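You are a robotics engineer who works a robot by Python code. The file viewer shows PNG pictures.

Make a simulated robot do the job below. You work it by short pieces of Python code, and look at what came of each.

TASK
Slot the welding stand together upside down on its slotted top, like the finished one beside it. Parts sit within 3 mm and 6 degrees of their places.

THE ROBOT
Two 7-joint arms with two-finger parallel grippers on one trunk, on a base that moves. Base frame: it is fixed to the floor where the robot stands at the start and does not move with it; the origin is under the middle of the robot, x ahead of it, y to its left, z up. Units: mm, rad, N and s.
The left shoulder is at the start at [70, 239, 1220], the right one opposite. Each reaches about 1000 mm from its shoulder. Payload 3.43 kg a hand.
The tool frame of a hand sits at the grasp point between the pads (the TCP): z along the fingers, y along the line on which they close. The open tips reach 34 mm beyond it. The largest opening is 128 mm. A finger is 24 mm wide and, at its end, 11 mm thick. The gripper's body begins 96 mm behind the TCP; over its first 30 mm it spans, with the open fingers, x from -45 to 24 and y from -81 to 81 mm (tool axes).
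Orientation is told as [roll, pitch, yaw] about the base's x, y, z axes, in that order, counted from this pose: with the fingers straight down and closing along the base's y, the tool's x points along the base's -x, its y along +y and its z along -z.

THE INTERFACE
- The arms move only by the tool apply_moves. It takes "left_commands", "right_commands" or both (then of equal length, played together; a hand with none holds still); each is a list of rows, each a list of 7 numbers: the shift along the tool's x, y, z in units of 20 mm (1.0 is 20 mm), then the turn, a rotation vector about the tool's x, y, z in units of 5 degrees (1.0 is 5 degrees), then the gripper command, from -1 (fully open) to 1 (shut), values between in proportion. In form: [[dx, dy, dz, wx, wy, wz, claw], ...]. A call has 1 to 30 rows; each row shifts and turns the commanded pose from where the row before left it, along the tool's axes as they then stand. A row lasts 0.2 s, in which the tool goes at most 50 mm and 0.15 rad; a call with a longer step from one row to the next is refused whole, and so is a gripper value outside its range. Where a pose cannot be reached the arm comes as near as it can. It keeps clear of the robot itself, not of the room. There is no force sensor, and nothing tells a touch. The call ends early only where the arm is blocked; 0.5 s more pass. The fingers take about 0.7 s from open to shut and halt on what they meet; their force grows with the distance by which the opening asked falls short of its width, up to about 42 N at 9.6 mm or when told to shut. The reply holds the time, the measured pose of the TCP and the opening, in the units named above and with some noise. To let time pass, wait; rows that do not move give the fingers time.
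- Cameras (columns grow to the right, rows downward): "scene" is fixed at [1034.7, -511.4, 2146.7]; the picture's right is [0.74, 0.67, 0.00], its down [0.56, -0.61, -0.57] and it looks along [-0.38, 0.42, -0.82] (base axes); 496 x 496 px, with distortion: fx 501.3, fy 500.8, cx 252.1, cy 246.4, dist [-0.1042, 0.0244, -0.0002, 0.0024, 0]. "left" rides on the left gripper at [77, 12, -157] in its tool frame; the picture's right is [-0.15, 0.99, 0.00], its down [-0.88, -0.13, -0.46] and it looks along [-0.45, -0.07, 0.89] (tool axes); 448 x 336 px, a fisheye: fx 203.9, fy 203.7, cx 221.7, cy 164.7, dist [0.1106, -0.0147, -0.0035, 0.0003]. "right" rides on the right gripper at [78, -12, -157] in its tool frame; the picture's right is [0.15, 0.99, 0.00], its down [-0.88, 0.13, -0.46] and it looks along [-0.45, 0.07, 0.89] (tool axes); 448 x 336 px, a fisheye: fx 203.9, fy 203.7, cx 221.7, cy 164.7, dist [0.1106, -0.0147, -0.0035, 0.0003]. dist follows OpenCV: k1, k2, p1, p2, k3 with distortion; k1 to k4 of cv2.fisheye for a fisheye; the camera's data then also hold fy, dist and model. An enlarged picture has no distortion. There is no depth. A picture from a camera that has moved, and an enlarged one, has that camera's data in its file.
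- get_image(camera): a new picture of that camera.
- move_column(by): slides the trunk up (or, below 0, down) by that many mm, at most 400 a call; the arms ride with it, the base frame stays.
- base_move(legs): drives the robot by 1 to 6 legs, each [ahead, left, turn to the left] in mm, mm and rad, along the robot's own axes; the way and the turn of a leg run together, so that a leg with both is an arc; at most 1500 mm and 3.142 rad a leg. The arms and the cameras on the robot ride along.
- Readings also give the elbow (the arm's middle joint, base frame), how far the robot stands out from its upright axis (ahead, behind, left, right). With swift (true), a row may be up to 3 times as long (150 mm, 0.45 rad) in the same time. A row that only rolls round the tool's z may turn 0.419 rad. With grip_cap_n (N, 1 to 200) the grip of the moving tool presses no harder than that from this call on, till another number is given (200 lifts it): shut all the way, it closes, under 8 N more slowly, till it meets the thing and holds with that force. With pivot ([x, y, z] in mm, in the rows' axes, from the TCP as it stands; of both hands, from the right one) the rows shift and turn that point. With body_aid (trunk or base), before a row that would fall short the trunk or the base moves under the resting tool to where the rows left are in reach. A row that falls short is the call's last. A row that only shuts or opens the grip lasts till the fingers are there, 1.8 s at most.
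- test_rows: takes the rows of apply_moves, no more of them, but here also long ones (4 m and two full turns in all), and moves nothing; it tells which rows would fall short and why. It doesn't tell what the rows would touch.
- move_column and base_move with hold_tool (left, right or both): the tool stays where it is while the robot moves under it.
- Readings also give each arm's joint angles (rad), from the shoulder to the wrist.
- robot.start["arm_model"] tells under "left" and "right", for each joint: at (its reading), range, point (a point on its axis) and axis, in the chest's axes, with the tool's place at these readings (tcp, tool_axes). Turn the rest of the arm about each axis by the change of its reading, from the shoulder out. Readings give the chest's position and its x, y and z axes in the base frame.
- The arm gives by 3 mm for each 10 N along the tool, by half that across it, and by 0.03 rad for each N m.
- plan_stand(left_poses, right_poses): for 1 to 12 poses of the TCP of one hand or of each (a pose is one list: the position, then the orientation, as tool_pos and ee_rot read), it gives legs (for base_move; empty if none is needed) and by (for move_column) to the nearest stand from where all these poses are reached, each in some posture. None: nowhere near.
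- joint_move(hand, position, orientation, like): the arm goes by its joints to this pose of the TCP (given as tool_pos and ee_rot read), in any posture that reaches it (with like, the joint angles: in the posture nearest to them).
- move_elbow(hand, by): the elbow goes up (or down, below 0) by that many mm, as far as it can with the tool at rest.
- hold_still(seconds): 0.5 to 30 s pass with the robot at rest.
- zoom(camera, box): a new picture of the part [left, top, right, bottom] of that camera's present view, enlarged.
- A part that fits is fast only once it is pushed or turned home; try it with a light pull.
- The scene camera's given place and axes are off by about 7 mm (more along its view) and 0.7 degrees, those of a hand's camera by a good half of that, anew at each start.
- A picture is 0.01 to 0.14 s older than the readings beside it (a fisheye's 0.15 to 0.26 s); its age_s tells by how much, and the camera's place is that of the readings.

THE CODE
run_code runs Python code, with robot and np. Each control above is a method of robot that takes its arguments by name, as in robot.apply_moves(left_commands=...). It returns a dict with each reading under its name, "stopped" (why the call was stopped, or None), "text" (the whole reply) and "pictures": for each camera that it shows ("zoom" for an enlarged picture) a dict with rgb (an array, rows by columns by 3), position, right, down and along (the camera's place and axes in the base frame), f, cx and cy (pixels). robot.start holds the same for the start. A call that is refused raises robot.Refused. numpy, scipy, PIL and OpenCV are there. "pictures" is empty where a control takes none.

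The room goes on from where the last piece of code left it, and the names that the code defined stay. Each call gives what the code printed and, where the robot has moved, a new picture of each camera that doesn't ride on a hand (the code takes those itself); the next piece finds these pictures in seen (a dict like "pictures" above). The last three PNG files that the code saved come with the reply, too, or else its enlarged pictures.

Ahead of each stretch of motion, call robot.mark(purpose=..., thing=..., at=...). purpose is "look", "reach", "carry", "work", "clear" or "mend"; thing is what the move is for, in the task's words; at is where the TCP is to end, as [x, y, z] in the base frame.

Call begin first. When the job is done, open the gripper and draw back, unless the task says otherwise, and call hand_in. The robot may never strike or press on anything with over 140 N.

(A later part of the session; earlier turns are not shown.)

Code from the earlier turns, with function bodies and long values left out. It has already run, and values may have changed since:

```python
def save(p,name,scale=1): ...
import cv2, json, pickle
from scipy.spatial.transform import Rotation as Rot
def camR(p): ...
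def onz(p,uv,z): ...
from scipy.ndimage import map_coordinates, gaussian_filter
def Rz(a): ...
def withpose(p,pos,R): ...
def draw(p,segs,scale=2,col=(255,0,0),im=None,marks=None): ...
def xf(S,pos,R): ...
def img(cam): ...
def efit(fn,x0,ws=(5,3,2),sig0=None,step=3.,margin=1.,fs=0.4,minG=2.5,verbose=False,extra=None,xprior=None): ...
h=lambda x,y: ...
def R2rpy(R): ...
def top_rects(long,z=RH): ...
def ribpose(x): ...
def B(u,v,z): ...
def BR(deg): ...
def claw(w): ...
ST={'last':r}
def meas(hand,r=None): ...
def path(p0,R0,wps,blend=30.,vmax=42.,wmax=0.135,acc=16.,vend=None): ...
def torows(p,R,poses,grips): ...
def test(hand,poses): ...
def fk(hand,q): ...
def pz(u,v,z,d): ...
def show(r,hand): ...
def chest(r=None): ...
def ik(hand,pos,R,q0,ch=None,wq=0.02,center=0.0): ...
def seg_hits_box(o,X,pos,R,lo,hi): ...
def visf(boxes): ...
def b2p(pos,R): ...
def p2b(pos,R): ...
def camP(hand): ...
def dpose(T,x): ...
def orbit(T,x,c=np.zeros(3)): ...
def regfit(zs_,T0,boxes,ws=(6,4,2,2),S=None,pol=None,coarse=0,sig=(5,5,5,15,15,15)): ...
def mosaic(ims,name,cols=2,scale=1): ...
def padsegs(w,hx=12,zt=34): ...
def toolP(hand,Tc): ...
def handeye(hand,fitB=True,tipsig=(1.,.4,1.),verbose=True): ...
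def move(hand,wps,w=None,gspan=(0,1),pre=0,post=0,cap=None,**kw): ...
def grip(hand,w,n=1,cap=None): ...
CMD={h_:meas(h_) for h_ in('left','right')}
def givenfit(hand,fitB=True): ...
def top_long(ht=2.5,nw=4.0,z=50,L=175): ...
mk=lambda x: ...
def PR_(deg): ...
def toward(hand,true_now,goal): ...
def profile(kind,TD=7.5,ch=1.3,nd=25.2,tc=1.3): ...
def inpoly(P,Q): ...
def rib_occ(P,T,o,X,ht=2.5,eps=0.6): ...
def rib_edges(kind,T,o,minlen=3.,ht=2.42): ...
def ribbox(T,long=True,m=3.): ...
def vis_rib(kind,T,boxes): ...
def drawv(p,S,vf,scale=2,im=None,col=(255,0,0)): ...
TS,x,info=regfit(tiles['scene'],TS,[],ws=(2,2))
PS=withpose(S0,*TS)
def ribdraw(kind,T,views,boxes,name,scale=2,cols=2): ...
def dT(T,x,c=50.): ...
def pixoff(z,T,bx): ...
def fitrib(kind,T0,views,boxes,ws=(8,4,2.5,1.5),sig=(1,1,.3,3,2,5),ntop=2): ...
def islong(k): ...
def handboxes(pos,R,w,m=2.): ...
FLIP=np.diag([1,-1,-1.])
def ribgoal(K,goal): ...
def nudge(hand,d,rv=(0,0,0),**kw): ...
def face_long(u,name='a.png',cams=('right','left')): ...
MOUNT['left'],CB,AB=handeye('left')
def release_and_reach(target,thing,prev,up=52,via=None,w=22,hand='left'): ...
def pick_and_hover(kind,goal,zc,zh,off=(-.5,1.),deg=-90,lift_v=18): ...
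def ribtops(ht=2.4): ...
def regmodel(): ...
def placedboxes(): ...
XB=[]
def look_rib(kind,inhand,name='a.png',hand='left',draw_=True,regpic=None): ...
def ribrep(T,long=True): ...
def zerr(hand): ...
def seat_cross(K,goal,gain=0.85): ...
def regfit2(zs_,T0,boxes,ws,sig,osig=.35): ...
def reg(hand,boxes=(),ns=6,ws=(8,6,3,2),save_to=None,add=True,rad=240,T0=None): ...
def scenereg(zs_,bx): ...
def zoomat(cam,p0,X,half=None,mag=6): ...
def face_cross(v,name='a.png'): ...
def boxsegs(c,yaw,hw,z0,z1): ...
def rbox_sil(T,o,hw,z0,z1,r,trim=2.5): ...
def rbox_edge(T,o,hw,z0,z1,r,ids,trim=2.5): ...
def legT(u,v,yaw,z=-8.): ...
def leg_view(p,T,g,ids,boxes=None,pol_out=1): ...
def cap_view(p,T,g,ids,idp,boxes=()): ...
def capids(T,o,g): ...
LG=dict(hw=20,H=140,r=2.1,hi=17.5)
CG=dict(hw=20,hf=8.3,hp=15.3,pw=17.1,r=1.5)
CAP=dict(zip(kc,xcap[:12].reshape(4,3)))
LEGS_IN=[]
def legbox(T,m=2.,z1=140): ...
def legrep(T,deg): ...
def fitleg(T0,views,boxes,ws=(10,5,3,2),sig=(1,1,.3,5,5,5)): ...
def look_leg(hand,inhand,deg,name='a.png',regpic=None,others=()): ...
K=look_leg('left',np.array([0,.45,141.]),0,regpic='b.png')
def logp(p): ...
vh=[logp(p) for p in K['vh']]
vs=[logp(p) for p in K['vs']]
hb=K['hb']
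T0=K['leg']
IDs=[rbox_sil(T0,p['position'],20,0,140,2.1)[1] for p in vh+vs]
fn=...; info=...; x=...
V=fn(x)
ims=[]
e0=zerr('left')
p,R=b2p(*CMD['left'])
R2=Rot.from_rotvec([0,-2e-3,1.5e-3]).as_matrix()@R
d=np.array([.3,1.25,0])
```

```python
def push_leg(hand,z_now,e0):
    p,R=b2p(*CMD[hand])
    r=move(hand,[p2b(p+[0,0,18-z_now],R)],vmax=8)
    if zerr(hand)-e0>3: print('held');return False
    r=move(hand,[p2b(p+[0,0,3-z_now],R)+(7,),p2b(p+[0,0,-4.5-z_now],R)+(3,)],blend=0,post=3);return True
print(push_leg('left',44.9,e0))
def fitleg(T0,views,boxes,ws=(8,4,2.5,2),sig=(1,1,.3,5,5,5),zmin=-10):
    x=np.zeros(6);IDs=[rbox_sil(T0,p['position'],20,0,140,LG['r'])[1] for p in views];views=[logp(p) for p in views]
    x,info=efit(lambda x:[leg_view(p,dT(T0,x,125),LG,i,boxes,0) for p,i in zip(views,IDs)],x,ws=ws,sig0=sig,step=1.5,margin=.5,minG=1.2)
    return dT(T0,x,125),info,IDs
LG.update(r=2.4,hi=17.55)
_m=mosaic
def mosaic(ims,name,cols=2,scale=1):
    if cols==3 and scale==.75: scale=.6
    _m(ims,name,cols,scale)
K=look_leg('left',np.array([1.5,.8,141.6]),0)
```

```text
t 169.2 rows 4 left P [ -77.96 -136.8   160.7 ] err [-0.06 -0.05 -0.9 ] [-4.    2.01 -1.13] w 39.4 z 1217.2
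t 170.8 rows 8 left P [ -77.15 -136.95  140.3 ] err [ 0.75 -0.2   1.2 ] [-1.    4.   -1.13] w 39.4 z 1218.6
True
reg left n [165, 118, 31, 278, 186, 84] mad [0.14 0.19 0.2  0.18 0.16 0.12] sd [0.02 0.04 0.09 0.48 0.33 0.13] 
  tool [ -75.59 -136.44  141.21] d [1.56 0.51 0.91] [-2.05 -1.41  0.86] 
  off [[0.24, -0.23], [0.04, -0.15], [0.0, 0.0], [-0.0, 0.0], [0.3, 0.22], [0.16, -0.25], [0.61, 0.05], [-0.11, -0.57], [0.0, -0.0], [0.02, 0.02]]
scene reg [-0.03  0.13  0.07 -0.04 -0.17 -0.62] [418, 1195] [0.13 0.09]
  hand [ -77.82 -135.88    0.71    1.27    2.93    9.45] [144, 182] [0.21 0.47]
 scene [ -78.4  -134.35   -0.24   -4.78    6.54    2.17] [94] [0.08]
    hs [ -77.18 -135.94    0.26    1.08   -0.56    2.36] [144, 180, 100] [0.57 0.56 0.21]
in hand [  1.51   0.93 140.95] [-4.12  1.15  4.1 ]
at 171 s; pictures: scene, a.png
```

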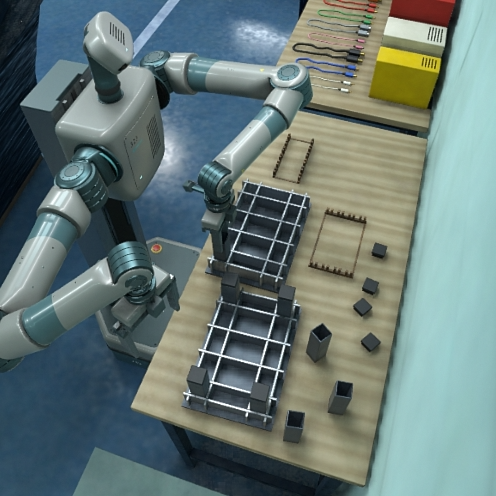

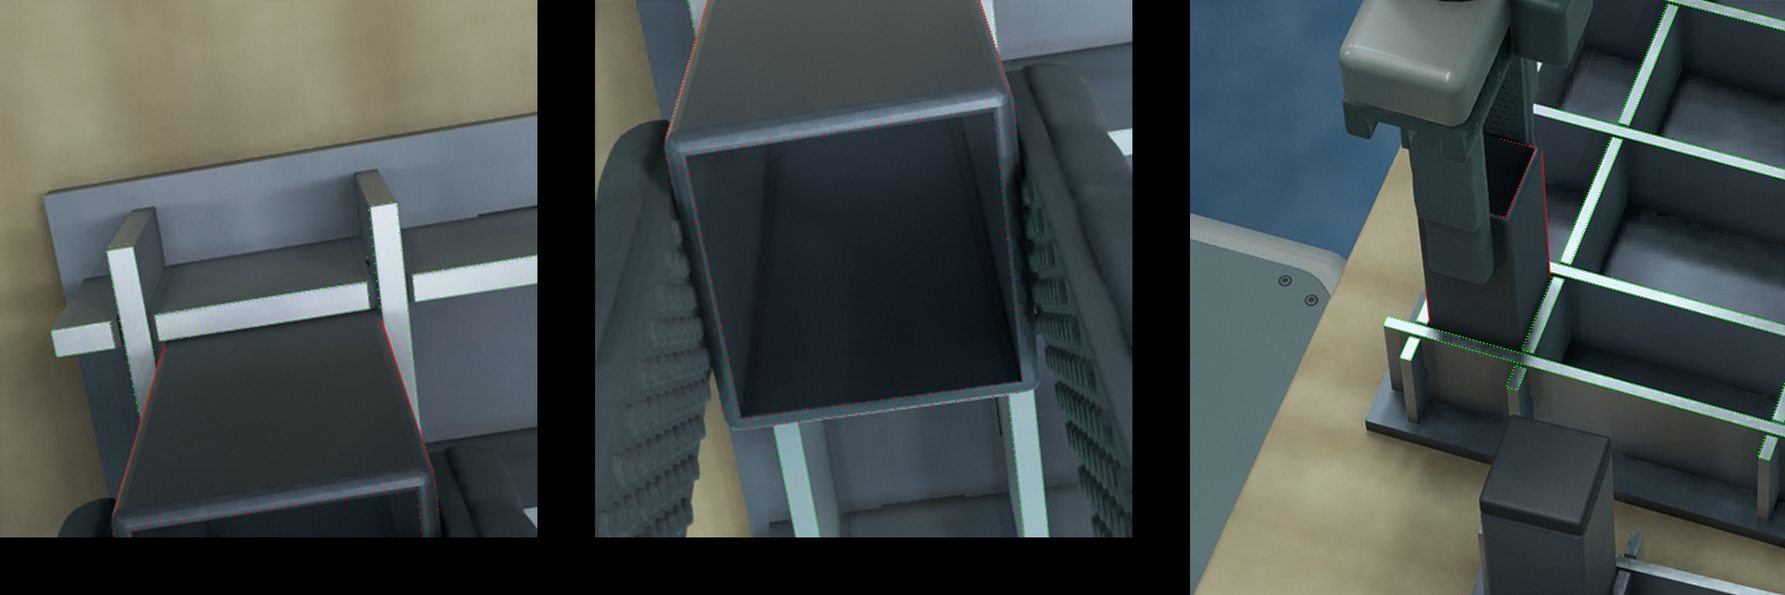

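```python
LEGS_IN.append(K['leg']);XB.append(legbox(K['leg'],1.5,150))
c,Rc=chest();print(b2p(c,Rc)[0])
def chest_at(u,v,dz=0): return B(u,v,0)*[1,1,0]+[0,0,1220+dz],Rz(AB)
for st in[(-345,-50),(-335,-70)]:
    ch=chest_at(*st);print('=====',st)
    q=np.array(ST['last']['right_joint angles'])
    for s_ in[(20,-553,293,-17),(200,-400,230,-30),(262,-330,135,-36.4),(262,-330,215,-36.4),(200,0,215,0),(77,137,215,0),(77,137,140,0),(348,-457,135,7),(300,-300,215,7),(-77,137,215,0),(-77,137,140,0),(257,-560,135,8),(77,-137,215,0),(77,-137,140,0),(398,-258,200,-33),(398,-258,30,-33),(364,-81,30,-9),(364,-81,200,-9),(355,-157,30,-33)]:
        q,e,m=ik('right',B(*s_[:3]),BR(s_[3]),q,ch,wq=0.01,center=0.1);print(s_,q,round(e,1),round(m,2),b2p(ch[0]+ch[1]@fk('right',q)[2][3][0],np.eye(3))[0].round())
    q=np.array(ST['last']['left_joint angles'])
    for s_ in[(40,-187,215,0),(367,54,120,-4),(367,54,30,-4),(-77,-137,200,0),(-77,-137,160,0),(40,360,200,0)]:
        q,e,m=ik('left',B(*s_[:3]),BR(s_[3]),q,ch,wq=0.01,center=0.1);print('L',s_,q,round(e,1),round(m,2))
```

```text
[-464.78   -5.58  359.6 ]
===== (-345, -50)
(20, -553, 293, -17) [ 2.18  1.54 -1.68  2.14 -1.26  1.98 -2.18] 0.0 0.02 [-238. -717.  385.]
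(200, -400, 230, -30) [ 2.01  1.01 -1.88  1.91 -1.33  1.56 -1.75] 0.0 0.45 [ -43. -635.  461.]
(262, -330, 135, -36.4) [ 1.74  0.81 -1.8   1.76 -1.47  1.45 -1.58] 0.0 0.56 [  36. -579.  409.]
(262, -330, 215, -36.4) [ 1.92  0.79 -1.85  1.73 -1.33  1.51 -1.61] 0.0 0.5 [  28. -573.  465.]
(200, 0, 215, 0) [ 1.91  0.16 -1.78  1.67 -1.24  1.4  -1.7 ] 0.0 0.56 [ 127. -327.  499.]
(77, 137, 215, 0) [ 1.92 -0.15 -1.67  1.68 -1.24  1.39 -1.36] 0.0 0.25 [ 116. -195.  502.]
(77, 137, 140, 0) [ 1.74 -0.15 -1.69  1.71 -1.42  1.4  -1.3 ] 0.0 0.25 [ 135. -192.  428.]
(348, -457, 135, 7) [ 1.67  0.83 -1.73  1.31 -1.48  1.51 -2.79] 0.0 0.22 [  35. -583.  389.]
(300, -300, 215, 7) [ 1.88  0.69 -1.82  1.59 -1.33  1.52 -2.39] 0.0 0.49 [  59. -537.  461.]
(-77, 137, 215, 0) [ 2.02 -0.27 -1.59  1.98 -1.22  1.28 -0.95] 0.0 0.14 [  87. -146.  537.]
(-77, 137, 140, 0) [ 1.75 -0.29 -1.63  2.01 -1.46  1.4  -0.86] 0.0 0.11 [ 116. -135.  431.]
(257, -560, 135, 8) [ 1.7   1.12 -1.73  1.53 -1.51  1.53 -2.88] 0.0 0.12 [ -65. -662.  384.]
(77, -137, 215, 0) [ 1.97  0.51 -1.75  2.25 -1.28  1.37 -1.46] 0.0 0.26 [  83. -470.  509.]
(77, -137, 140, 0) [ 1.79  0.5  -1.78  2.28 -1.49  1.36 -1.39] 0.0 0.23 [ 104. -467.  442.]
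(398, -258, 200, -33) [ 1.8   0.43 -1.84  1.14 -1.31  1.51 -1.9 ] 0.0 0.49 [ 114. -442.  447.]
(398, -258, 30, -33) [ 1.5   0.44 -1.72  1.12 -1.55  1.38 -1.88] 0.0 0.63 [ 122. -443.  329.]
(364, -81, 30, -9) [ 1.5   0.18 -1.73  1.13 -1.56  1.39 -2.02] 0.0 0.58 [ 148. -334.  328.]
(364, -81, 200, -9) [ 1.8   0.17 -1.81  1.15 -1.28  1.49 -2.05] 0.0 0.52 [ 139. -333.  454.]
(355, -157, 30, -33) [ 1.51  0.35 -1.74  1.28 -1.57  1.37 -1.62] 0.0 0.64 [ 135. -405.  333.]
L (40, -187, 215, 0) [ 1.94 -0.05 -1.66  1.91  1.89 -1.36  1.91] 0.0 0.35
L (367, 54, 120, -4) [ 1.66  0.33 -1.77  1.26  1.71 -1.44  0.84] 0.0 0.57
L (367, 54, 30, -4) [ 1.5   0.32 -1.72  1.22  1.56 -1.39  0.83] 0.0 0.62
L (-77, -137, 200, 0) [ 2.03 -0.07 -1.65  2.27  1.87 -1.2   2.27] 0.0 0.24
L (-77, -137, 160, 0) [ 1.9  -0.09 -1.68  2.29  1.74 -1.25  2.34] 0.0 0.22
L (40, 360, 200, 0) [ 1.99  1.42 -1.78  2.34  1.76 -1.67  0.92] 0.0 0.18
===== (-335, -70)
(20, -553, 293, -17) [ 2.21  1.53 -1.69  2.2  -1.22  1.97 -2.1 ] 0.0 0.04 [-226. -737.  388.]
(200, -400, 230, -30) [ 2.01  0.99 -1.87  1.95 -1.32  1.55 -1.69] 0.0 0.46 [ -27. -650.  465.]
(262, -330, 135, -36.4) [ 1.75  0.79 -1.8   1.8  -1.47  1.44 -1.51] 0.0 0.57 [  52. -592.  411.]
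(262, -330, 215, -36.4) [ 1.93  0.77 -1.85  1.78 -1.33  1.5  -1.55] 0.0 0.51 [  43. -587.  468.]
(200, 0, 215, 0) [ 1.91  0.12 -1.77  1.66 -1.24  1.39 -1.66] 0.0 0.52 [ 138. -329.  500.]
(77, 137, 215, 0) [ 1.91 -0.2  -1.66  1.65 -1.24  1.4  -1.34] 0.0 0.21 [ 122. -195.  498.]
(77, 137, 140, 0) [ 1.73 -0.2  -1.68  1.67 -1.43  1.42 -1.28] 0.0 0.2 [ 140. -192.  423.]
(348, -457, 135, 7) [ 1.68  0.83 -1.74  1.38 -1.48  1.5  -2.72] 0.0 0.28 [  44. -603.  392.]
(300, -300, 215, 7) [ 1.88  0.67 -1.82  1.63 -1.33  1.51 -2.34] 0.0 0.5 [  73. -550.  464.]
(-77, 137, 215, 0) [ 2.03 -0.32 -1.58  1.93 -1.21  1.28 -0.95] 0.0 0.08 [  88. -146.  537.]
(-77, 137, 140, 0) [ 1.74 -0.35 -1.62  1.96 -1.46  1.41 -0.85] 0.0 0.06 [ 118. -134.  426.]
(257, -560, 135, 8) [ 1.71  1.13 -1.74  1.61 -1.51  1.52 -2.81] 0.0 0.19 [ -57. -684.  385.]
(77, -137, 215, 0) [ 1.97  0.45 -1.74  2.25 -1.28  1.35 -1.41] 0.0 0.26 [ 101. -468.  514.]
(77, -137, 140, 0) [ 1.8   0.44 -1.78  2.28 -1.48  1.35 -1.33] 0.0 0.23 [ 123. -465.  446.]
(398, -258, 200, -33) [ 1.81  0.42 -1.84  1.19 -1.3   1.5  -1.84] 0.0 0.5 [ 125. -457.  450.]
(398, -258, 30, -33) [ 1.5   0.43 -1.73  1.17 -1.55  1.38 -1.82] 0.0 0.63 [ 133. -459.  330.]
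(364, -81, 30, -9) [ 1.5   0.15 -1.74  1.15 -1.56  1.39 -1.98] 0.0 0.55 [ 159. -342.  328.]
(364, -81, 200, -9) [ 1.81  0.15 -1.81  1.16 -1.27  1.48 -2.01] 0.0 0.52 [ 150. -342.  455.]
(355, -157, 30, -33) [ 1.51  0.32 -1.75  1.31 -1.57  1.37 -1.57] 0.0 0.64 [ 147. -415.  333.]
L (40, -187, 215, 0) [ 1.95 -0.01 -1.66  1.98  1.89 -1.34  1.94] 0.0 0.39
L (367, 54, 120, -4) [ 1.67  0.39 -1.77  1.32  1.7  -1.44  0.85] 0.0 0.57
L (367, 54, 30, -4) [ 1.5   0.38 -1.72  1.29  1.56 -1.39  0.85] 0.0 0.62
L (-77, -137, 200, 0) [ 2.06 -0.05 -1.66  2.34  1.87 -1.16  2.3 ] 0.0 0.17
L (-77, -137, 160, 0) [ 1.92 -0.07 -1.69  2.36  1.73 -1.22  2.38] 0.0 0.15
L (40, 360, 200, 0) [ 1.95  1.48 -1.73  2.33  1.75 -1.71  0.87] 0.0 0.18
at 171 s; pictures: none, as the robot has not moved
```

```python
robot.mark(purpose='clear',thing='leg',at=B(-77,-137,215).tolist())
grip('left',60)
p,R=CMD['left'];r=move('left',[(p+[0,0,78],R)],vmax=22)
robot.mark(purpose='reach',thing='cap',at=B(367,54,30).tolist())
r=robot.base_move(legs=[[120,-30,0]]);ST['last']=r;print(r['text'])
CMD={h_:meas(h_) for h_ in('left','right')}
for h_ in CMD: print(h_,b2p(*CMD[h_])[0],np.degrees(R2rpy(b2p(*CMD[h_])[1])))
print(test('left',[(B(367,54,120),BR(-4)),(B(367,54,30),BR(-4)),(B(300,0,200),BR(-4)),(B(-77,-137,200),BR(0)),(B(-77,-137,160),BR(0)),(B(-77,-137,210),BR(0)),(B(40,360,210),BR(0))]))
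print(test('right',[(B(*s_[:3]),BR(s_[3])) for s_ in[(262,-330,200,-36.4),(262,-330,135,-36.4),(262,-330,215,-36.4),(200,0,215,0),(77,137,215,0),(77,137,137,0),(77,137,215,0),(348,-457,215,7),(348,-457,135,7),(300,-200,215,7),(-77,137,215,0),(-77,137,137,0),(-77,137,215,0),(257,-560,215,8),(257,-560,135,8),(77,-137,215,0),(77,-137,137,0),(398,-258,200,-33),(398,-258,30,-33),(364,-81,30,-9),(364,-81,200,-9)]]))
```

```text
t 171.4 grip 59.6 P [ -77.85 -136.3   136.2 ] err [ 0.05  0.45 -2.9 ] [-0.01 -4.   -0.13] None
t 172.9 rows 5 left P [ -78.99 -135.67  214.2 ] err [-1.09  1.08 -2.9 ] [-0.01 -4.   -0.13] w 59.6 z 1220.0
time_s: 174.9
left_tool_pos: [532.7, 63.1, 1073.9]
left_ee_rot: [0.001, -0.001, 0.427]
left_width: 59.6
left_joint angles: [1.883, -0.035, -1.595, 1.93, 1.848, -1.431, 1.939]
left_elbow: [475.4, 395.5, 1350.7]
right_tool_pos: [669.5, -277.8, 1152.5]
right_ee_rot: [0.002, -0.001, 0.13]
right_width: 128.2
right_joint angles: [1.742, 1.529, -1.208, 2.15, -1.257, 2.004, -2.152]
right_elbow: [504.7, -536.3, 1238.4]
trunk travel left (down, up): [-700.0, 240.0]
robot x, y, heading: [125.0, 22.4, 0.43]
stands out: [560.0, 299.0, 299.0, 743.0]
chest position: [127.6, 20.5, 1220.0]
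chest axes: [[0.9094, 0.416, -0.0025], [-0.416, 0.9094, 0.0024], [0.0033, -0.0011, 1.0]]
left [  43.04 -166.67  214.9 ] [ 0.06 -0.06 -0.03]
right [  26.16 -533.6   293.5 ] [  0.11  -0.06 -17.05]
left hand would fall short: row 7 (row 7: joint 4 at its end (1 is at the shoulder); short by 343.0 mm and 0.0 rad; another posture of the arm reaches the last pose; with body_aid the robot looks for a place from which the rows are in reach)
Traceback (most recent call last):
  File "code79", line 10, in <module>
    print(test('right',[(B(*s_[:3]),BR(s_[3])) for s_ in[(262,-330,200,-36.4),(262,-330,135,-36.4),(262,-330,215,-36.4),(200,0,215,0),(77,137,215,0),(77,137,137,0),(77,137,215,0),(348,-457,215,7),(348,-457,135,7),(300,-200,215,7),(-77,137,215,0),(-77,137,137,0),(-77,137,215,0),(257,-560,215,8),(257,-560,135,8),(77,-137,215,0),(77,-137,137,0),(398,-258,200,-33),(398,-258,30,-33),(364,-81,30,-9),(364,-81,200,-9)]]))
          ~~~~^^^^^^^^^^^^^^^^^^^^^^^^^^^^^^^^^^^^^^^^^^^^^^^^^^^^^^^^^^^^^^^^^^^^^^^^^^^^^^^^^^^^^^^^^^^^^^^^^^^^^^^^^^^^^^^^^^^^^^^^^^^^^^^^^^^^^^^^^^^^^^^^^^^^^^^^^^^^^^^^^^^^^^^^^^^^^^^^^^^^^^^^^^^^^^^^^^^^^^^^^^^^^^^^^^^^^^^^^^^^^^^^^^^^^^^^^^^^^^^^^^^^^^^^^^^^^^^^^^^^^^^^^^^^^^^^^^^^^^^^^^^^^^^^^^^^^^^^^^^^^^^^^^^^^^^^^^^^^^^^^^^^^^^^^^^^^^^^^^^^^^^^^^^^^^^^^^^^^^^^^^^^^^^^^^^^^^^^^^^^^^^^^^^^^^^^^^^^^^^^^^
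  File "code14", line 43, in test
    return robot.test_rows(**{hand+'_commands':rows})['text']
           ~~~~~~~~~~~~~~~^^^^^^^^^^^^^^^^^^^^^^^^^^^
Refused: row 16 goes too far
at 175 s; pictures: scene
```

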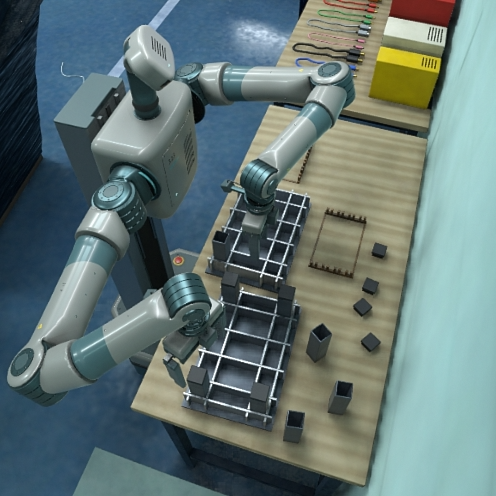

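```python
print(test('right',[(B(*s_[:3]),BR(s_[3])) for s_ in[(262,-330,200,-36.4),(262,-330,135,-36.4),(262,-330,215,-36.4),(200,0,215,0),(77,137,215,0),(77,137,137,0),(77,137,215,0),(348,-457,215,7),(348,-457,135,7),(300,-200,215,7),(150,0,215,0),(-77,137,215,0),(-77,137,137,0),(-77,137,215,0)]]))
print(test('right',[(B(*s_[:3]),BR(s_[3])) for s_ in[(257,-560,215,8),(257,-560,135,8),(257,-300,215,8),(200,-137,215,0),(77,-137,215,0),(77,-137,137,0),(398,-258,200,-33),(398,-258,30,-33),(364,-81,30,-9),(364,-81,200,-9)]]))
u,v,a=CAP['C1'];tg=(B(u-.8,v-1.0,44.5),BR(a-.17))
r=move('left',[(B(130,-105,215),BR(-1)),(tg[0]+[0,0,50],tg[1]),tg+(12,)],w=58,blend=[40,22],post=4)
def fitcap(T0,views,boxes,ws=(10,5,3,2),sig=(1.5,1.5,1,5,5,10),extra=None):
    views=[logp(p) for p in views];IDs=[capids(T0,p['position'],CG) for p in views]
    def fn(x):
        V=[cap_view(p,dT(T0,x,20),CG,*i,boxes) for p,i in zip(views,IDs)]
        return [(a,b,c*0,d) for a,b,c,d in V]
    x,info=efit(fn,np.zeros(6),ws=ws,sig0=sig,step=1.2,margin=.5,minG=1.2)
    return dT(T0,x,20),info,fn(x)
def cap_at_grasp(hand,T0,name='a.png'):
    Tc=camP(hand);I=withpose(img(hand),*Tc);m=b2p(*meas(hand));hb=handboxes(*m,ST['last'][hand+'_width'])
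    z=withpose(zoomat(hand,I,[T0[0]+[0,0,15]]),*Tc)
    T,info,V=fitcap(T0,[z],hb,ws=(20,10,5,3,2),sig=(3,3,3,1,1,10));ih=m[1].T@(T[0]-m[0])
    print('cap in tool',ih,Rot.from_matrix((m[1]@FLIP).T@T[1]).as_rotvec()*1e3,info['n'],np.round(info['mad'],2),'tips above flange bottom',ih[2]-CG['hp']-34)
    save(drawv(V[0][0],V[0][1],V[0][3],2),name);return ih,T
ih,T=cap_at_grasp('left',legT(u,v,a+180))
```

```text
right hand would fall short: row 5, 6, 7, 8, 11, 12, 13, 14 (row 5: the arm would meet the other arm; short by 178.0 mm and 0.0 rad; the last pose is in reach with the trunk moved by -300.0 mm; with body_aid the robot looks for a place from which the rows are in reach)
right hand would fall short: row 5, 6, 7 (row 5: the arm would meet the other arm; short by 94.0 mm and 0.0 rad; another posture of the arm reaches the last pose; with body_aid the robot looks for a place from which the rows are in reach)
t 179.2 rows 21 left P [366.97  52.21  47.9 ] err [ 0.64 -0.81  3.4 ] [11.96 -0.92  0.84] w 58.2 z 1222.8
cap in tool [-0.02  1.15 55.92] [12.   -0.01  2.13] [0] [0] tips above flange bottom 6.622072452630647
at 179 s; pictures: scene, a.png
```

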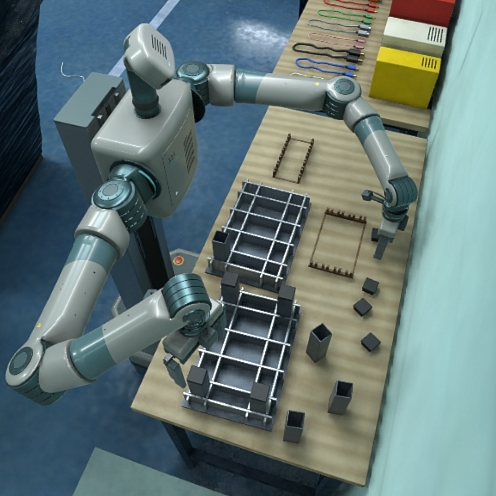

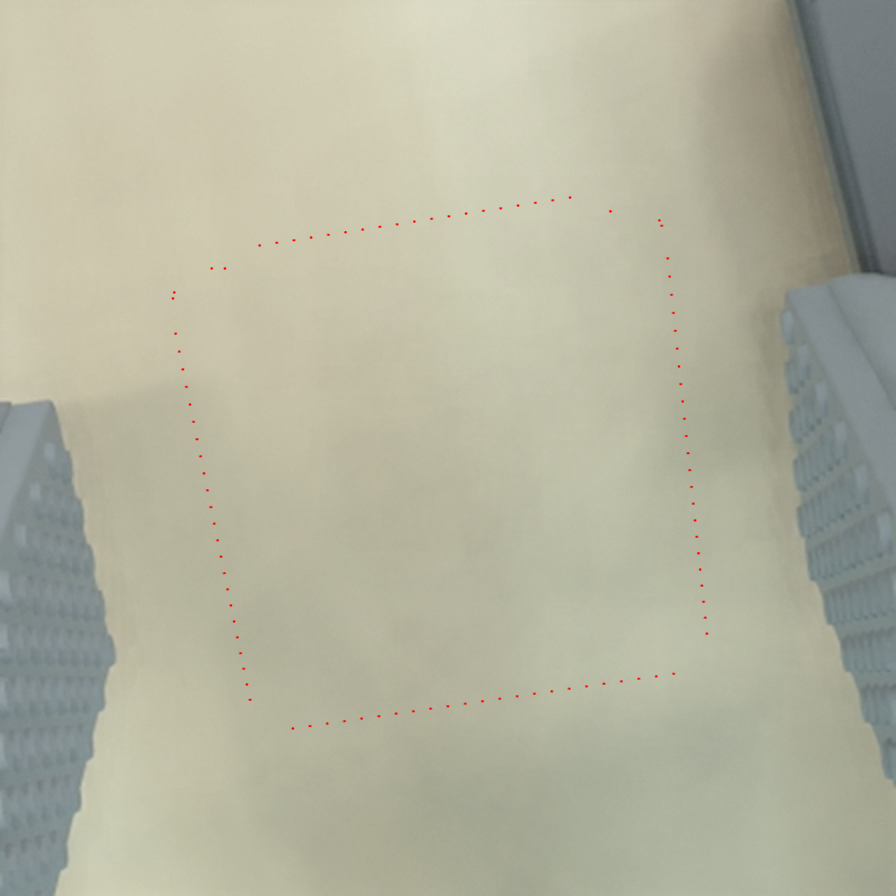

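```python
I=img('left');save(I,'a.png',2);print(I['position'],b2p(np.array(I['position']),camR(I))[0],camP('left')[0])
z=withpose(zoomat('scene',PS,[[367,54,30]]),*TS);m=b2p(*meas('left'))
save(draw(z,np.concatenate([xf(padsegs(60),*m),boxsegs(CAP['C1'],CAP['C1'][2],20,7,15)]),2),'b.png')
```

```text
[ 658.6  380.  1063.7] [289.02  69.49 204.7 ] [293.57  63.76 201.7 ]
at 179 s; pictures: a.png, b.png
```

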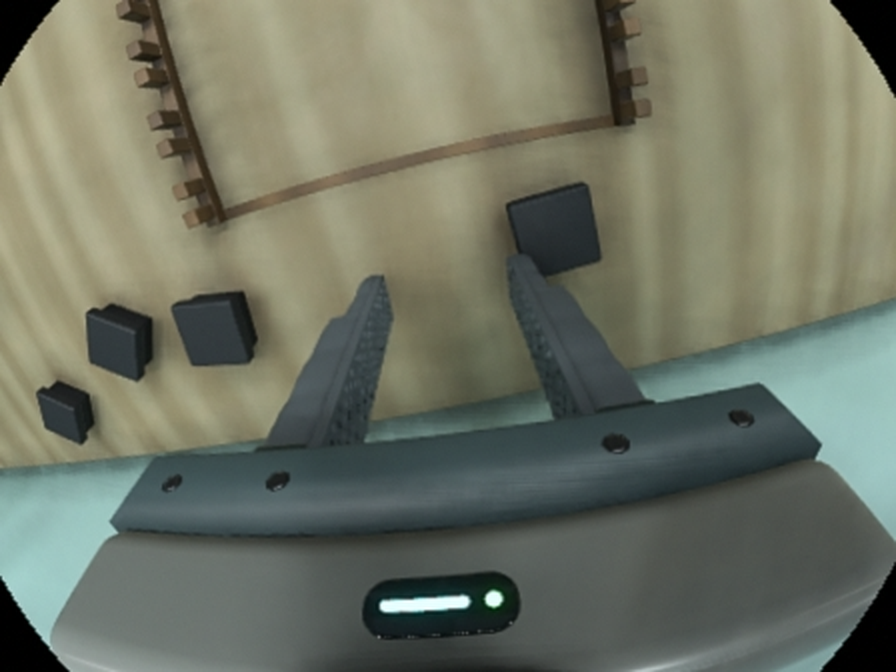

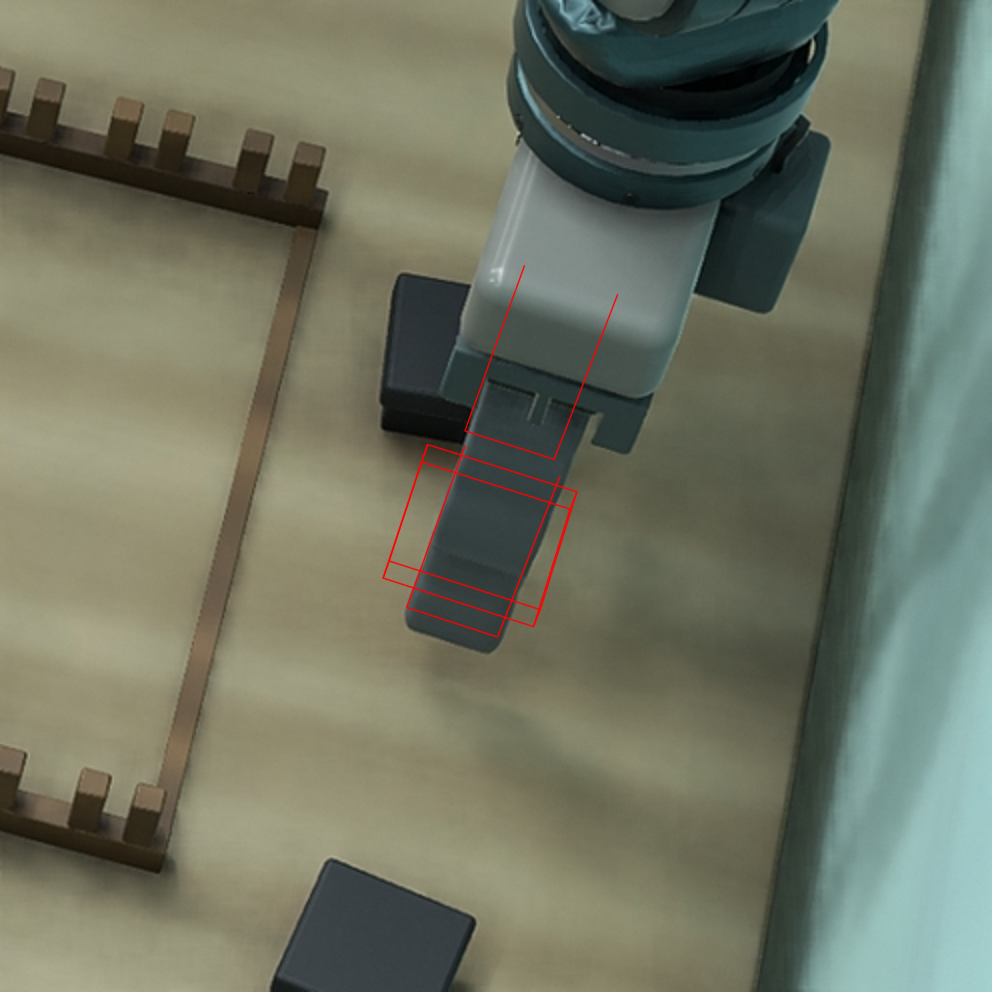

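```python
ps=path(B(43.04,-166.67,214.9),BR(0),[(B(130,-105,215),BR(-1)),(tg[0]+[0,0,50],tg[1]),tg+(12,)],blend=[40,22])
q=np.array([1.883,-0.035,-1.595,1.93,1.848,-1.431,1.939])
for p_,R_,f in ps:
    q,e,m_=ik('left',p_,R_,q,wq=.05);print(b2p(p_,R_)[0],round(f,2),q)
print(ST['last']['text'])
Tc=camP('left');print(onz(withpose(I,*Tc),[h(507,205),h(584,183),h(601,258)],15.5))
```

```text
[  50.49 -161.39  214.91] 0.09 [ 1.87 -0.02 -1.61  1.92  1.84 -1.43  1.91]
[  69.73 -147.74  214.93] 0.31 [ 1.86  0.03 -1.61  1.91  1.83 -1.44  1.86]
[  99.96 -126.3   214.94] 0.65 [ 1.85  0.09 -1.62  1.89  1.83 -1.46  1.77]
[ 131.95 -103.98  210.46] 1.01 [ 1.83  0.14 -1.64  1.85  1.81 -1.47  1.67]
[162.94 -82.97 198.21] 1.14 [ 1.81  0.19 -1.66  1.81  1.78 -1.47  1.57]
[193.5  -62.54 182.62] 1.27 [ 1.78  0.23 -1.69  1.76  1.76 -1.47  1.47]
[224.06 -42.11 167.04] 1.4 [ 1.75  0.26 -1.71  1.7   1.73 -1.46  1.37]
[254.62 -21.67 151.46] 1.53 [ 1.72  0.29 -1.72  1.63  1.71 -1.45  1.27]
[285.18  -1.24 135.88] 1.66 [ 1.69  0.31 -1.74  1.54  1.69 -1.44  1.16]
[315.75  19.2  120.3 ] 1.79 [ 1.66  0.31 -1.75  1.45  1.68 -1.43  1.05]
[344.28  38.27 105.75] 1.91 [ 1.64  0.31 -1.75  1.34  1.67 -1.43  0.94]
[360.05  48.82  94.38] 1.98 [ 1.62  0.31 -1.76  1.28  1.67 -1.42  0.88]
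[364.51  51.8   85.54] 2.15 [ 1.61  0.3  -1.76  1.26  1.66 -1.41  0.86]
[366.25  52.97  75.53] 2.38 [ 1.59  0.3  -1.77  1.25  1.65 -1.4   0.86]
[366.34  53.02  64.18] 2.61 [ 1.58  0.3  -1.77  1.24  1.64 -1.38  0.85]
[366.34  53.02  52.78] 2.83 [ 1.56  0.3  -1.78  1.23  1.63 -1.37  0.85]
[366.34  53.02  44.5 ] 3.0 [ 1.55  0.29 -1.78  1.23  1.63 -1.36  0.85]
time_s: 179.2
left_tool_pos: [736.7, 396.6, 906.9]
left_ee_rot: [0.012, 0.0, 0.351]
left_width: 58.2
left_joint angles: [1.546, 0.293, -1.758, 1.237, 1.604, -1.386, 0.866]
left_elbow: [431.8, 527.5, 1207.6]
right_tool_pos: [669.9, -277.8, 1152.1]
right_ee_rot: [0.002, -0.001, 0.13]
right_width: 128.2
right_joint angles: [1.747, 1.534, -1.227, 2.154, -1.264, 1.991, -2.157]
right_elbow: [501.2, -534.3, 1241.3]
left joints allow a turn about the tool's z of: [3.84, -2.094]
trunk travel left (down, up): [-700.0, 240.0]
robot x, y, heading: [125.0, 22.4, 0.43]
stands out: [768.0, 299.0, 411.0, 742.0]
chest position: [128.0, 22.6, 1222.8]
chest axes: [[0.9094, 0.416, -0.0029], [-0.416, 0.9094, 0.0019], [0.0034, -0.0005, 1.0]]
[[331.72  87.98  15.5 ]
 [328.55 125.04  15.5 ]
 [366.53 129.95  15.5 ]]
at 179 s; pictures: none, as the robot has not moved
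```

```python
u,v,a=349.,108.3,5.5
robot.mark(purpose='mend',thing='cap',at=B(u,v,43).tolist())
p,R=CMD['left']
r=move('left',[(p+[0,0,26],R,10),(B(u-.8,v-1,68),BR(a-.17))],blend=8,vmax=22,post=4)
Ts=TS;z=withpose(zoomat('scene',PS,[[u,v,10]],half=25),*TS);save(z,'b.png')
ih,T=cap_at_grasp('left',legT(u,v,a+180));print(legrep(T,a))
```

```text
t 181.5 rows 11 left P [350.4  106.03  68.1 ] err [ 2.2  -1.27  0.1 ] [ 3.36 -3.71 -0.61] w 58.3 z 1221.9
cap in tool [-2.25  2.18 78.6 ] [ 3.13 -3.88 -3.5 ] [109] [0.06] tips above flange bottom 29.29558356841133
[352.73 108.67 -10.47  -0.11  -0.13  -7.08]
at 182 s; pictures: scene, b.png, a.png
```

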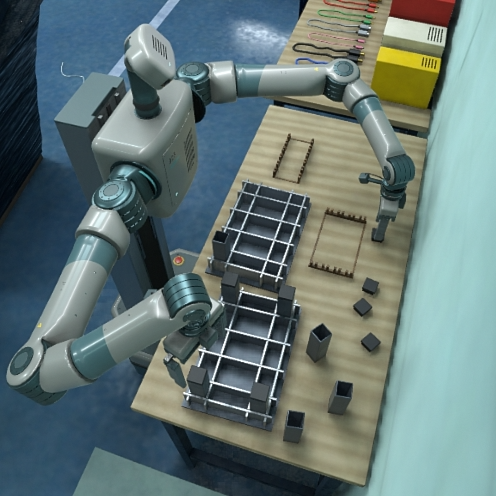

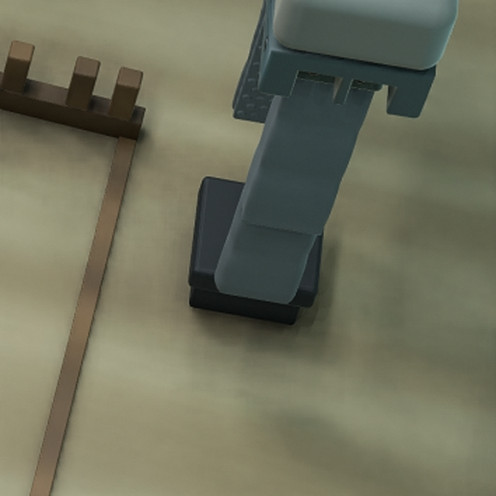

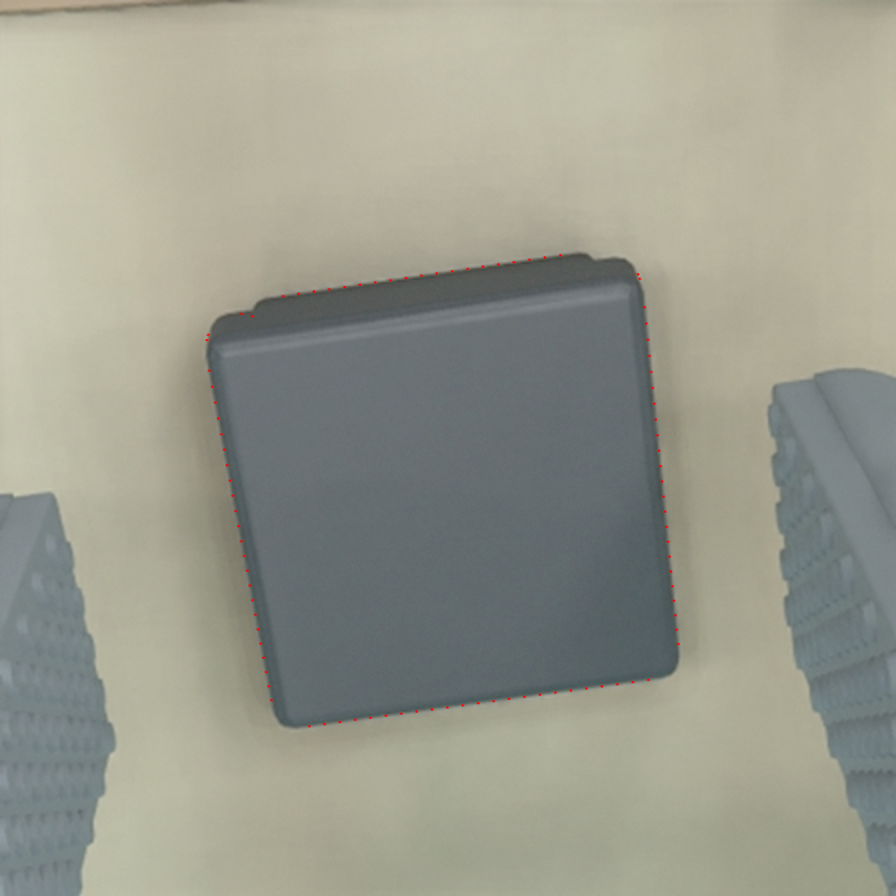

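```python
robot.mark(purpose='reach',thing='cap',at=B(352,108.5,42).tolist())
p,R=b2p(*CMD['left']);R2=Rot.from_rotvec([-2e-3,2e-3,-6e-3]).as_matrix()@R
r=move('left',[p2b(p+[1.7,1.9,-10],R2),p2b(p+[1.7,1.9,-26.3],R2)],vmax=8,blend=3,post=3)
ih,T=cap_at_grasp('left',legT(352.5,108.6,5.1+180,-9.5))
```

```text
t 183.0 rows 7 left P [350.48 108.63  43.3 ] err [ 0.58 -0.57  1.6 ] [ 5.25 -4.73  3.39] w 58.3 z 1219.2
cap in tool [-1.94  0.45 51.24] [ 3.26 -3.16 -2.37] [109] [0.07] tips above flange bottom 1.937471346939489
at 183 s; pictures: scene, a.png
```

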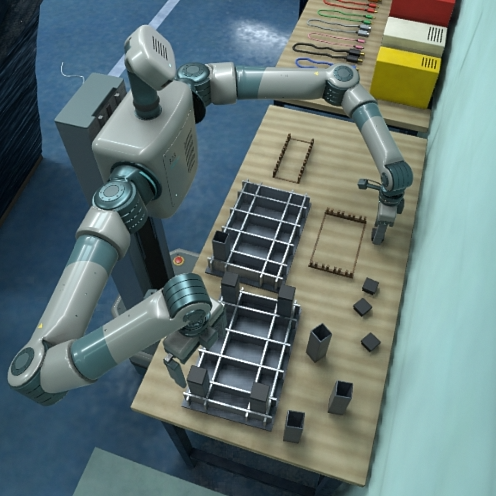

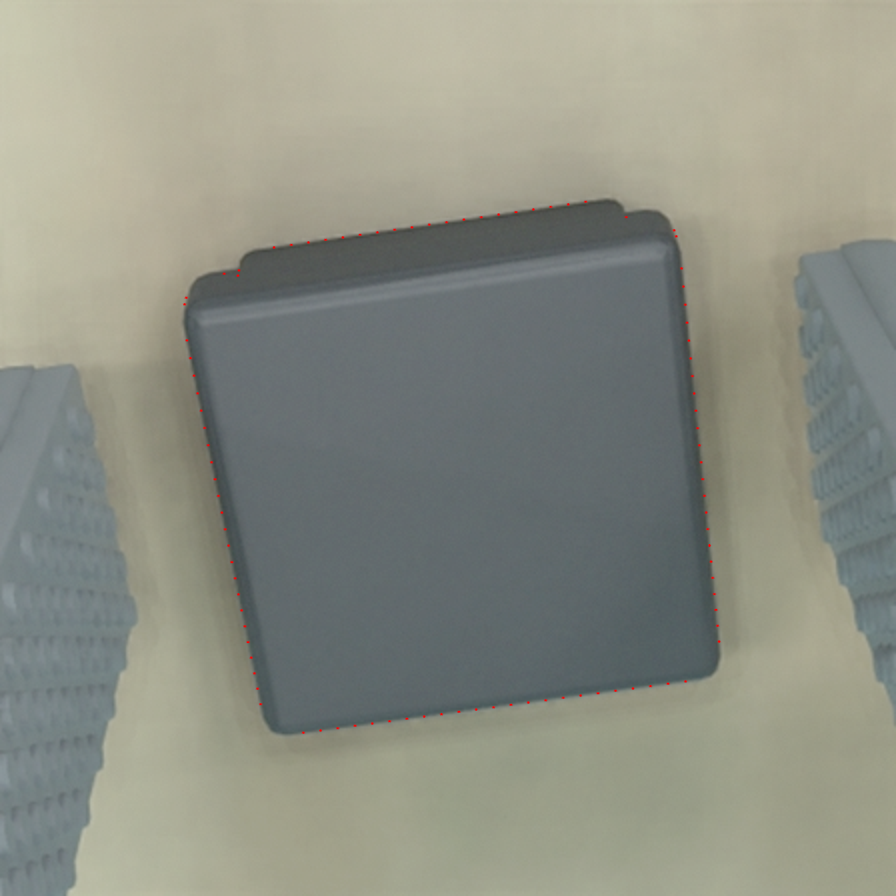

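```python
def leg_scene(u,v,extra=()):
    z=zoomat('scene',PS,[[u,v,100]]);bx=placedboxes()+XB[:2]+list(extra)
    Ts=scenereg([z,zoomat('scene',PS,[[0,0,25]])],list(extra)+[legbox(legT(u,v,0,0),3)]);z=withpose(z,*Ts)
    T,info,IDs=fitleg(legT(u,v,180,0),[z],bx,sig=(1,1,.02,.5,.5,10));print('leg',legrep(T,0),info['n'],np.round(info['mad'],2));return T
TA=leg_scene(-77,-136.5)
grip('left',0)
robot.mark(purpose='carry',thing='cap',at=B(-77,-136.5,176).tolist())
p,R=b2p(*CMD['left']);gu,gv=TA[0][0]-1.9-1.0,TA[0][1]-.45-.8
r=move('left',[p2b(p+[0,0,45],R)+(18,),(B(30,-85,218),BR(0)),(B(gu,gv,218),BR(-.17)),(B(gu,gv,197.5),BR(-.17),11)],blend=[18,40,12],post=4,vmax=38,acc=12)
save(img('left'),'a.png',2);save(zoomat('scene',PS,[[-77,-137,150]],half=25),'b.png',1.5)
```

```text
scene reg [ 0.04 -0.16  0.22  0.11 -0.08 -0.42] [581, 1352] [0.08 0.08]
leg [ -77.51 -135.88   -0.     -0.27   -0.25    1.36] [232] [0.2]
t 184.1 grip 38.7 P [350.31 108.49  43.  ] err [ 0.41 -0.71  1.3 ] [ 0.82 -0.1  -3.62] None
t 189.2 rows 25 left P [ -79.64 -137.35  195.6 ] err [ 0.76 -0.22 -1.9 ] [ 4.99 -2.02 -0.62] w 38.7 z 1221.2
at 189 s; pictures: scene, a.png, b.png
```

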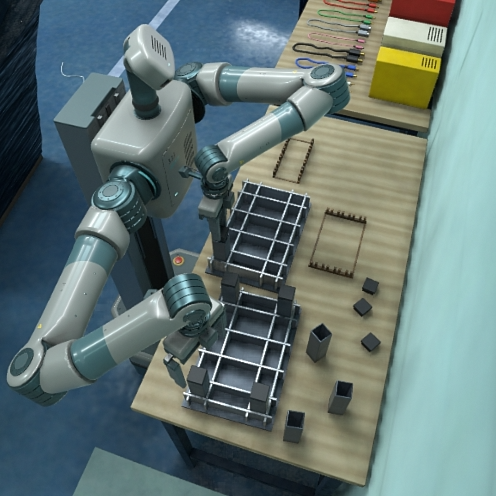

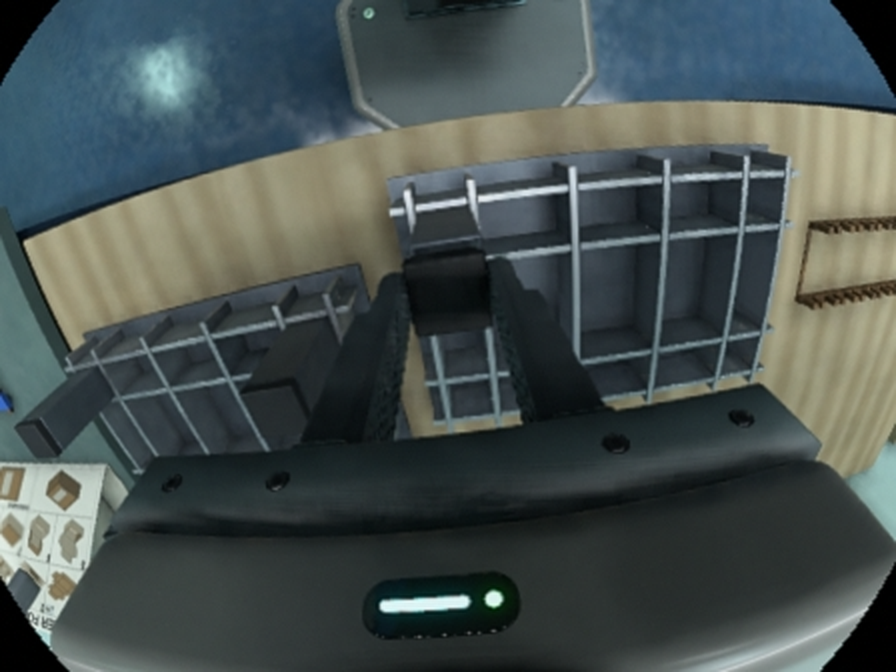

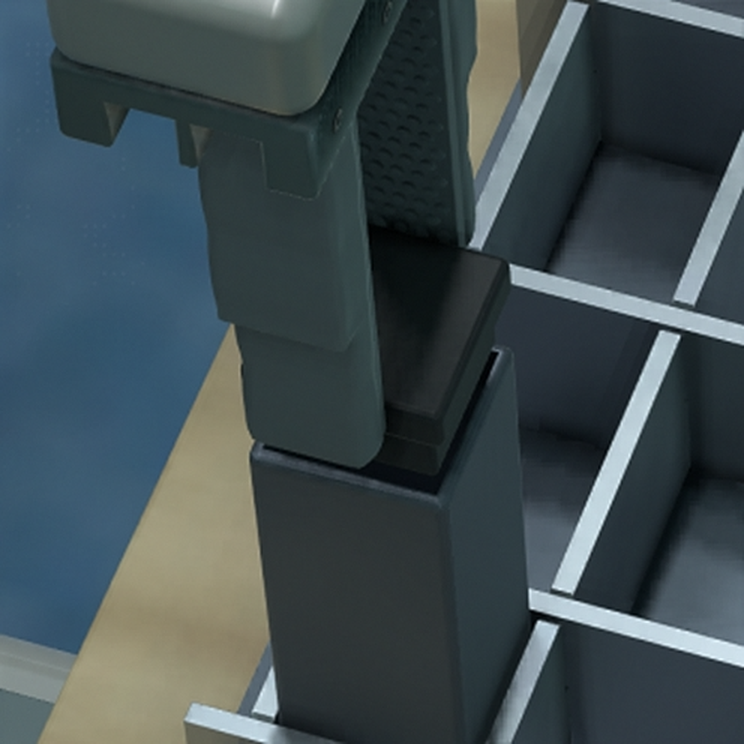

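```python
def capboxes(T,m=.8): return [(T[0],T[1],[-20-m,-20-m,CG['hp']-m],[20+m,20+m,CG['hp']+CG['hf']+m]),(T[0],T[1],[-17.1-m,-17.1-m,-m],[17.1+m,17.1+m,CG['hp']])]
def look_cap(hand,inhand,TL_,name='a.png',use_scene=True,other=None):
    m=b2p(*meas(hand));Tg=(m[0]+m[1]@inhand,m[1]@FLIP)
    T,I,zs_=reg(hand,boxes=capboxes(Tg,3))
    tp=toolP(hand,T);Tg=(tp[0]+tp[1]@inhand,tp[1]@FLIP);hb=handboxes(*tp,39.5,1.)+placedboxes()+XB[:2]
    V=dict(hand=[withpose(zoomat(hand,I,[Tg[0]+Tg[1]@[8,0,5]]),*T)])
    if use_scene:
        z=zoomat('scene',PS,[Tg[0]-[0,0,15]],half=30);Ts=scenereg([z,zoomat('scene',PS,[[0,0,25]])],hb+capboxes(Tg,3));V['scene']=[withpose(z,*Ts)]
    if other:
        Io,To=other;V['other']=[withpose(zoomat('left' if hand=='right' else 'right',Io,[Tg[0]-[0,0,15]],half=22),*To)]
    if len(V)>1: V['all']=sum(V.values(),[])
    out={};ims=[]
    for nm,vv in V.items():
        Tl,info,IDs=fitleg(TL_,vv,hb+capboxes(Tg,1.5),ws=(5,3,2),sig=(1,1,.02,.5,.5,5))
        inleg=(Tl[0],Tl[1],[-19.5,-19.5,0],[19.5,19.5,139.5])
        Tc,ic,VV=fitcap(Tg,vv,hb+[inleg],ws=(6,4,2.5,2),sig=(1,1,.3 if nm!='all' else 1,2,3,5))
        top=Tl[0]+Tl[1]@[0,0,140];rel=np.r_[Tc[0]-top,Rot.from_matrix(Tc[1]@Tl[1].T).as_rotvec()*1e3];out[nm]=rel
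        print('%6s'%nm,'leg top',top,info['n'],np.round(info['mad'],2),'cap-leg',rel,ic['n'],np.round(ic['mad'],2))
    print('in hand',tp[1].T@(Tc[0]-tp[0]))
    for v,p,i in zip(VV,vv,IDs):
        im=drawv(v[0],v[1],v[3],2);lv=leg_view(v[0],Tl,LG,i,hb+capboxes(Tc,0));ims.append(drawv(v[0],lv[1],lv[3],2,im=im,col=(0,255,0)))
    mosaic(ims,name,len(ims),.8 if len(ims)<3 else .6)
    return dict(out=out,ih=tp[1].T@(Tc[0]-tp[0]),tool=tp,leg=Tl,cap=Tc)
KC=look_cap('left',np.array([-1.9,.5,51.2]),TA)
```

```text
reg left n [221, 183, 115, 321, 383, 108] mad [0.13 0.14 0.08 0.11 0.16 0.15] sd [0.02 0.03 0.09 0.32 0.29 0.1 ] 
  tool [ -77.78 -137.97  196.82] d [ 1.87 -0.62  1.22] [-0.67  1.54  1.14] 
  off [[0.25, -0.29], [0.03, -0.24], [0.11, -0.17], [-0.0, 0.0], [0.26, 0.15], [0.16, -0.35], [0.57, 0.01], [-0.04, -0.63], [-0.0, 0.0], [0.02, -0.05]]
scene reg [ 0.02 -0.01  0.25  0.03  0.04 -0.64] [366, 1284] [0.12 0.08]
  hand leg top [ -77.32 -136.01  140.  ] [139] [0.17] cap-leg [ 1.5  -1.38  5.55  1.98 -0.46 -9.31] [59] [0.13]
 scene leg top [ -77.36 -135.7   140.  ] [119] [0.25] cap-leg [ 0.9  -1.04  5.7   4.77 -0.68  1.14] [43] [0.07]
   all leg top [ -77.31 -136.05  140.  ] [138, 118] [0.21 0.15] cap-leg [ 1.17 -1.24  6.38  2.81 -5.66 -3.76] [60, 41] [0.5  0.28]
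in hand [-1.61  0.47 50.44]
at 189 s; pictures: a.png
```

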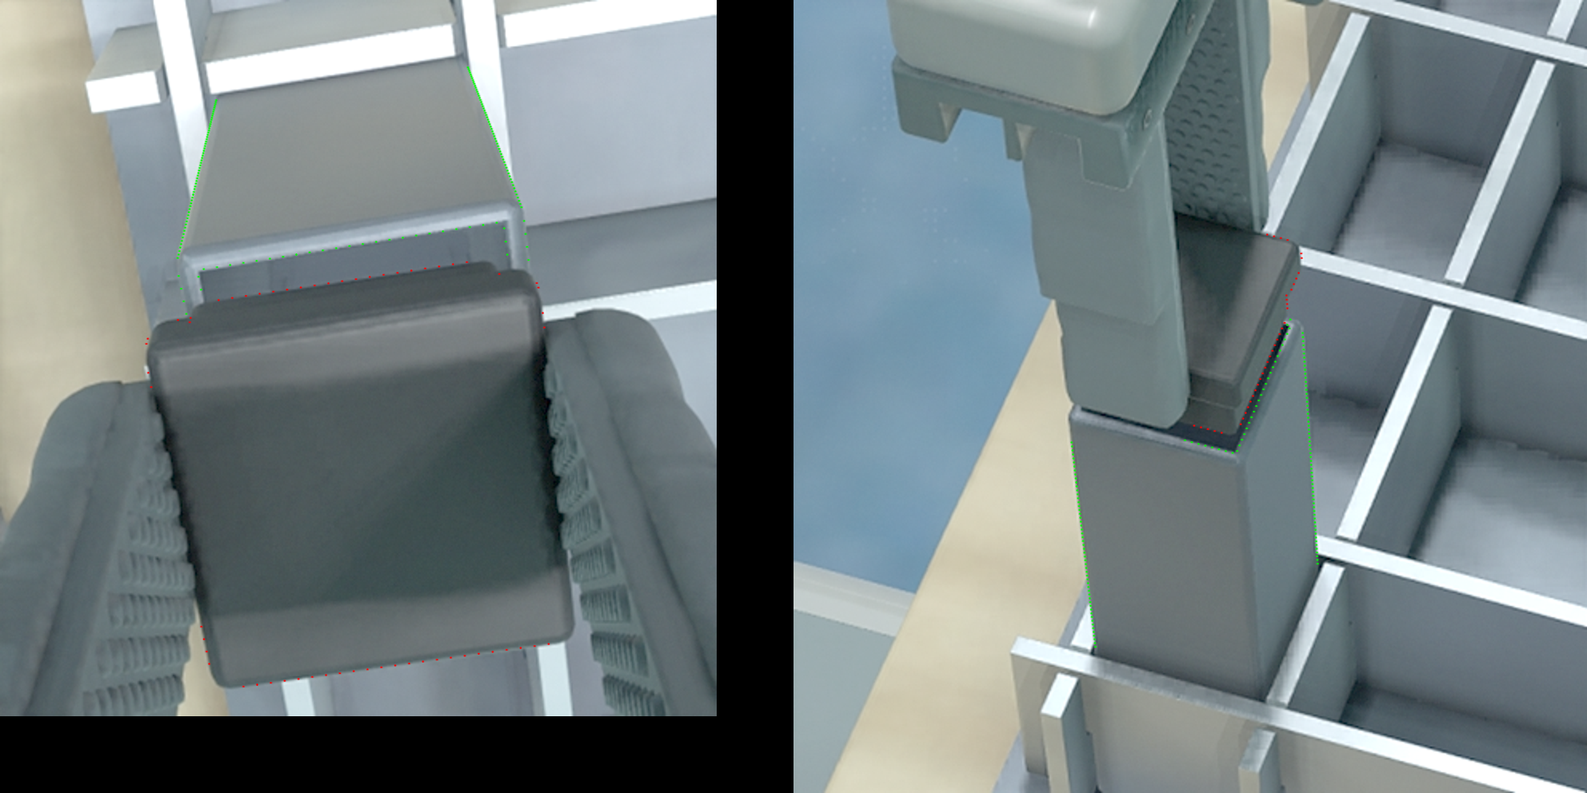

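```python
def cap_in(hand,rel,gain=.85):
    e0=zerr(hand);p,R=b2p(*CMD[hand]);d=np.r_[-rel[:2]*gain,0];R2=Rot.from_rotvec([0,0,-rel[5]*1e-3*.8]).as_matrix()@R
    move(hand,[p2b(p+d+[0,0,-max(rel[2]-2.5,.5)],R2)+(2.,),p2b(p+d+[0,0,-rel[2]-5],R2)+(1.8,)],blend=0,post=1)
    print('z lag',zerr(hand)-e0);return e0
e0=cap_in('left',KC['out']['all'])
```

```text
t 191.0 rows 8 left P [ -80.65 -136.67  185.8 ] err [ 0.75 -0.59 -0.32] [ 5.   -2.01 -3.63] w 38.7 z 1221.2
z lag 1.5797566415653819
at 191 s; pictures: scene
```

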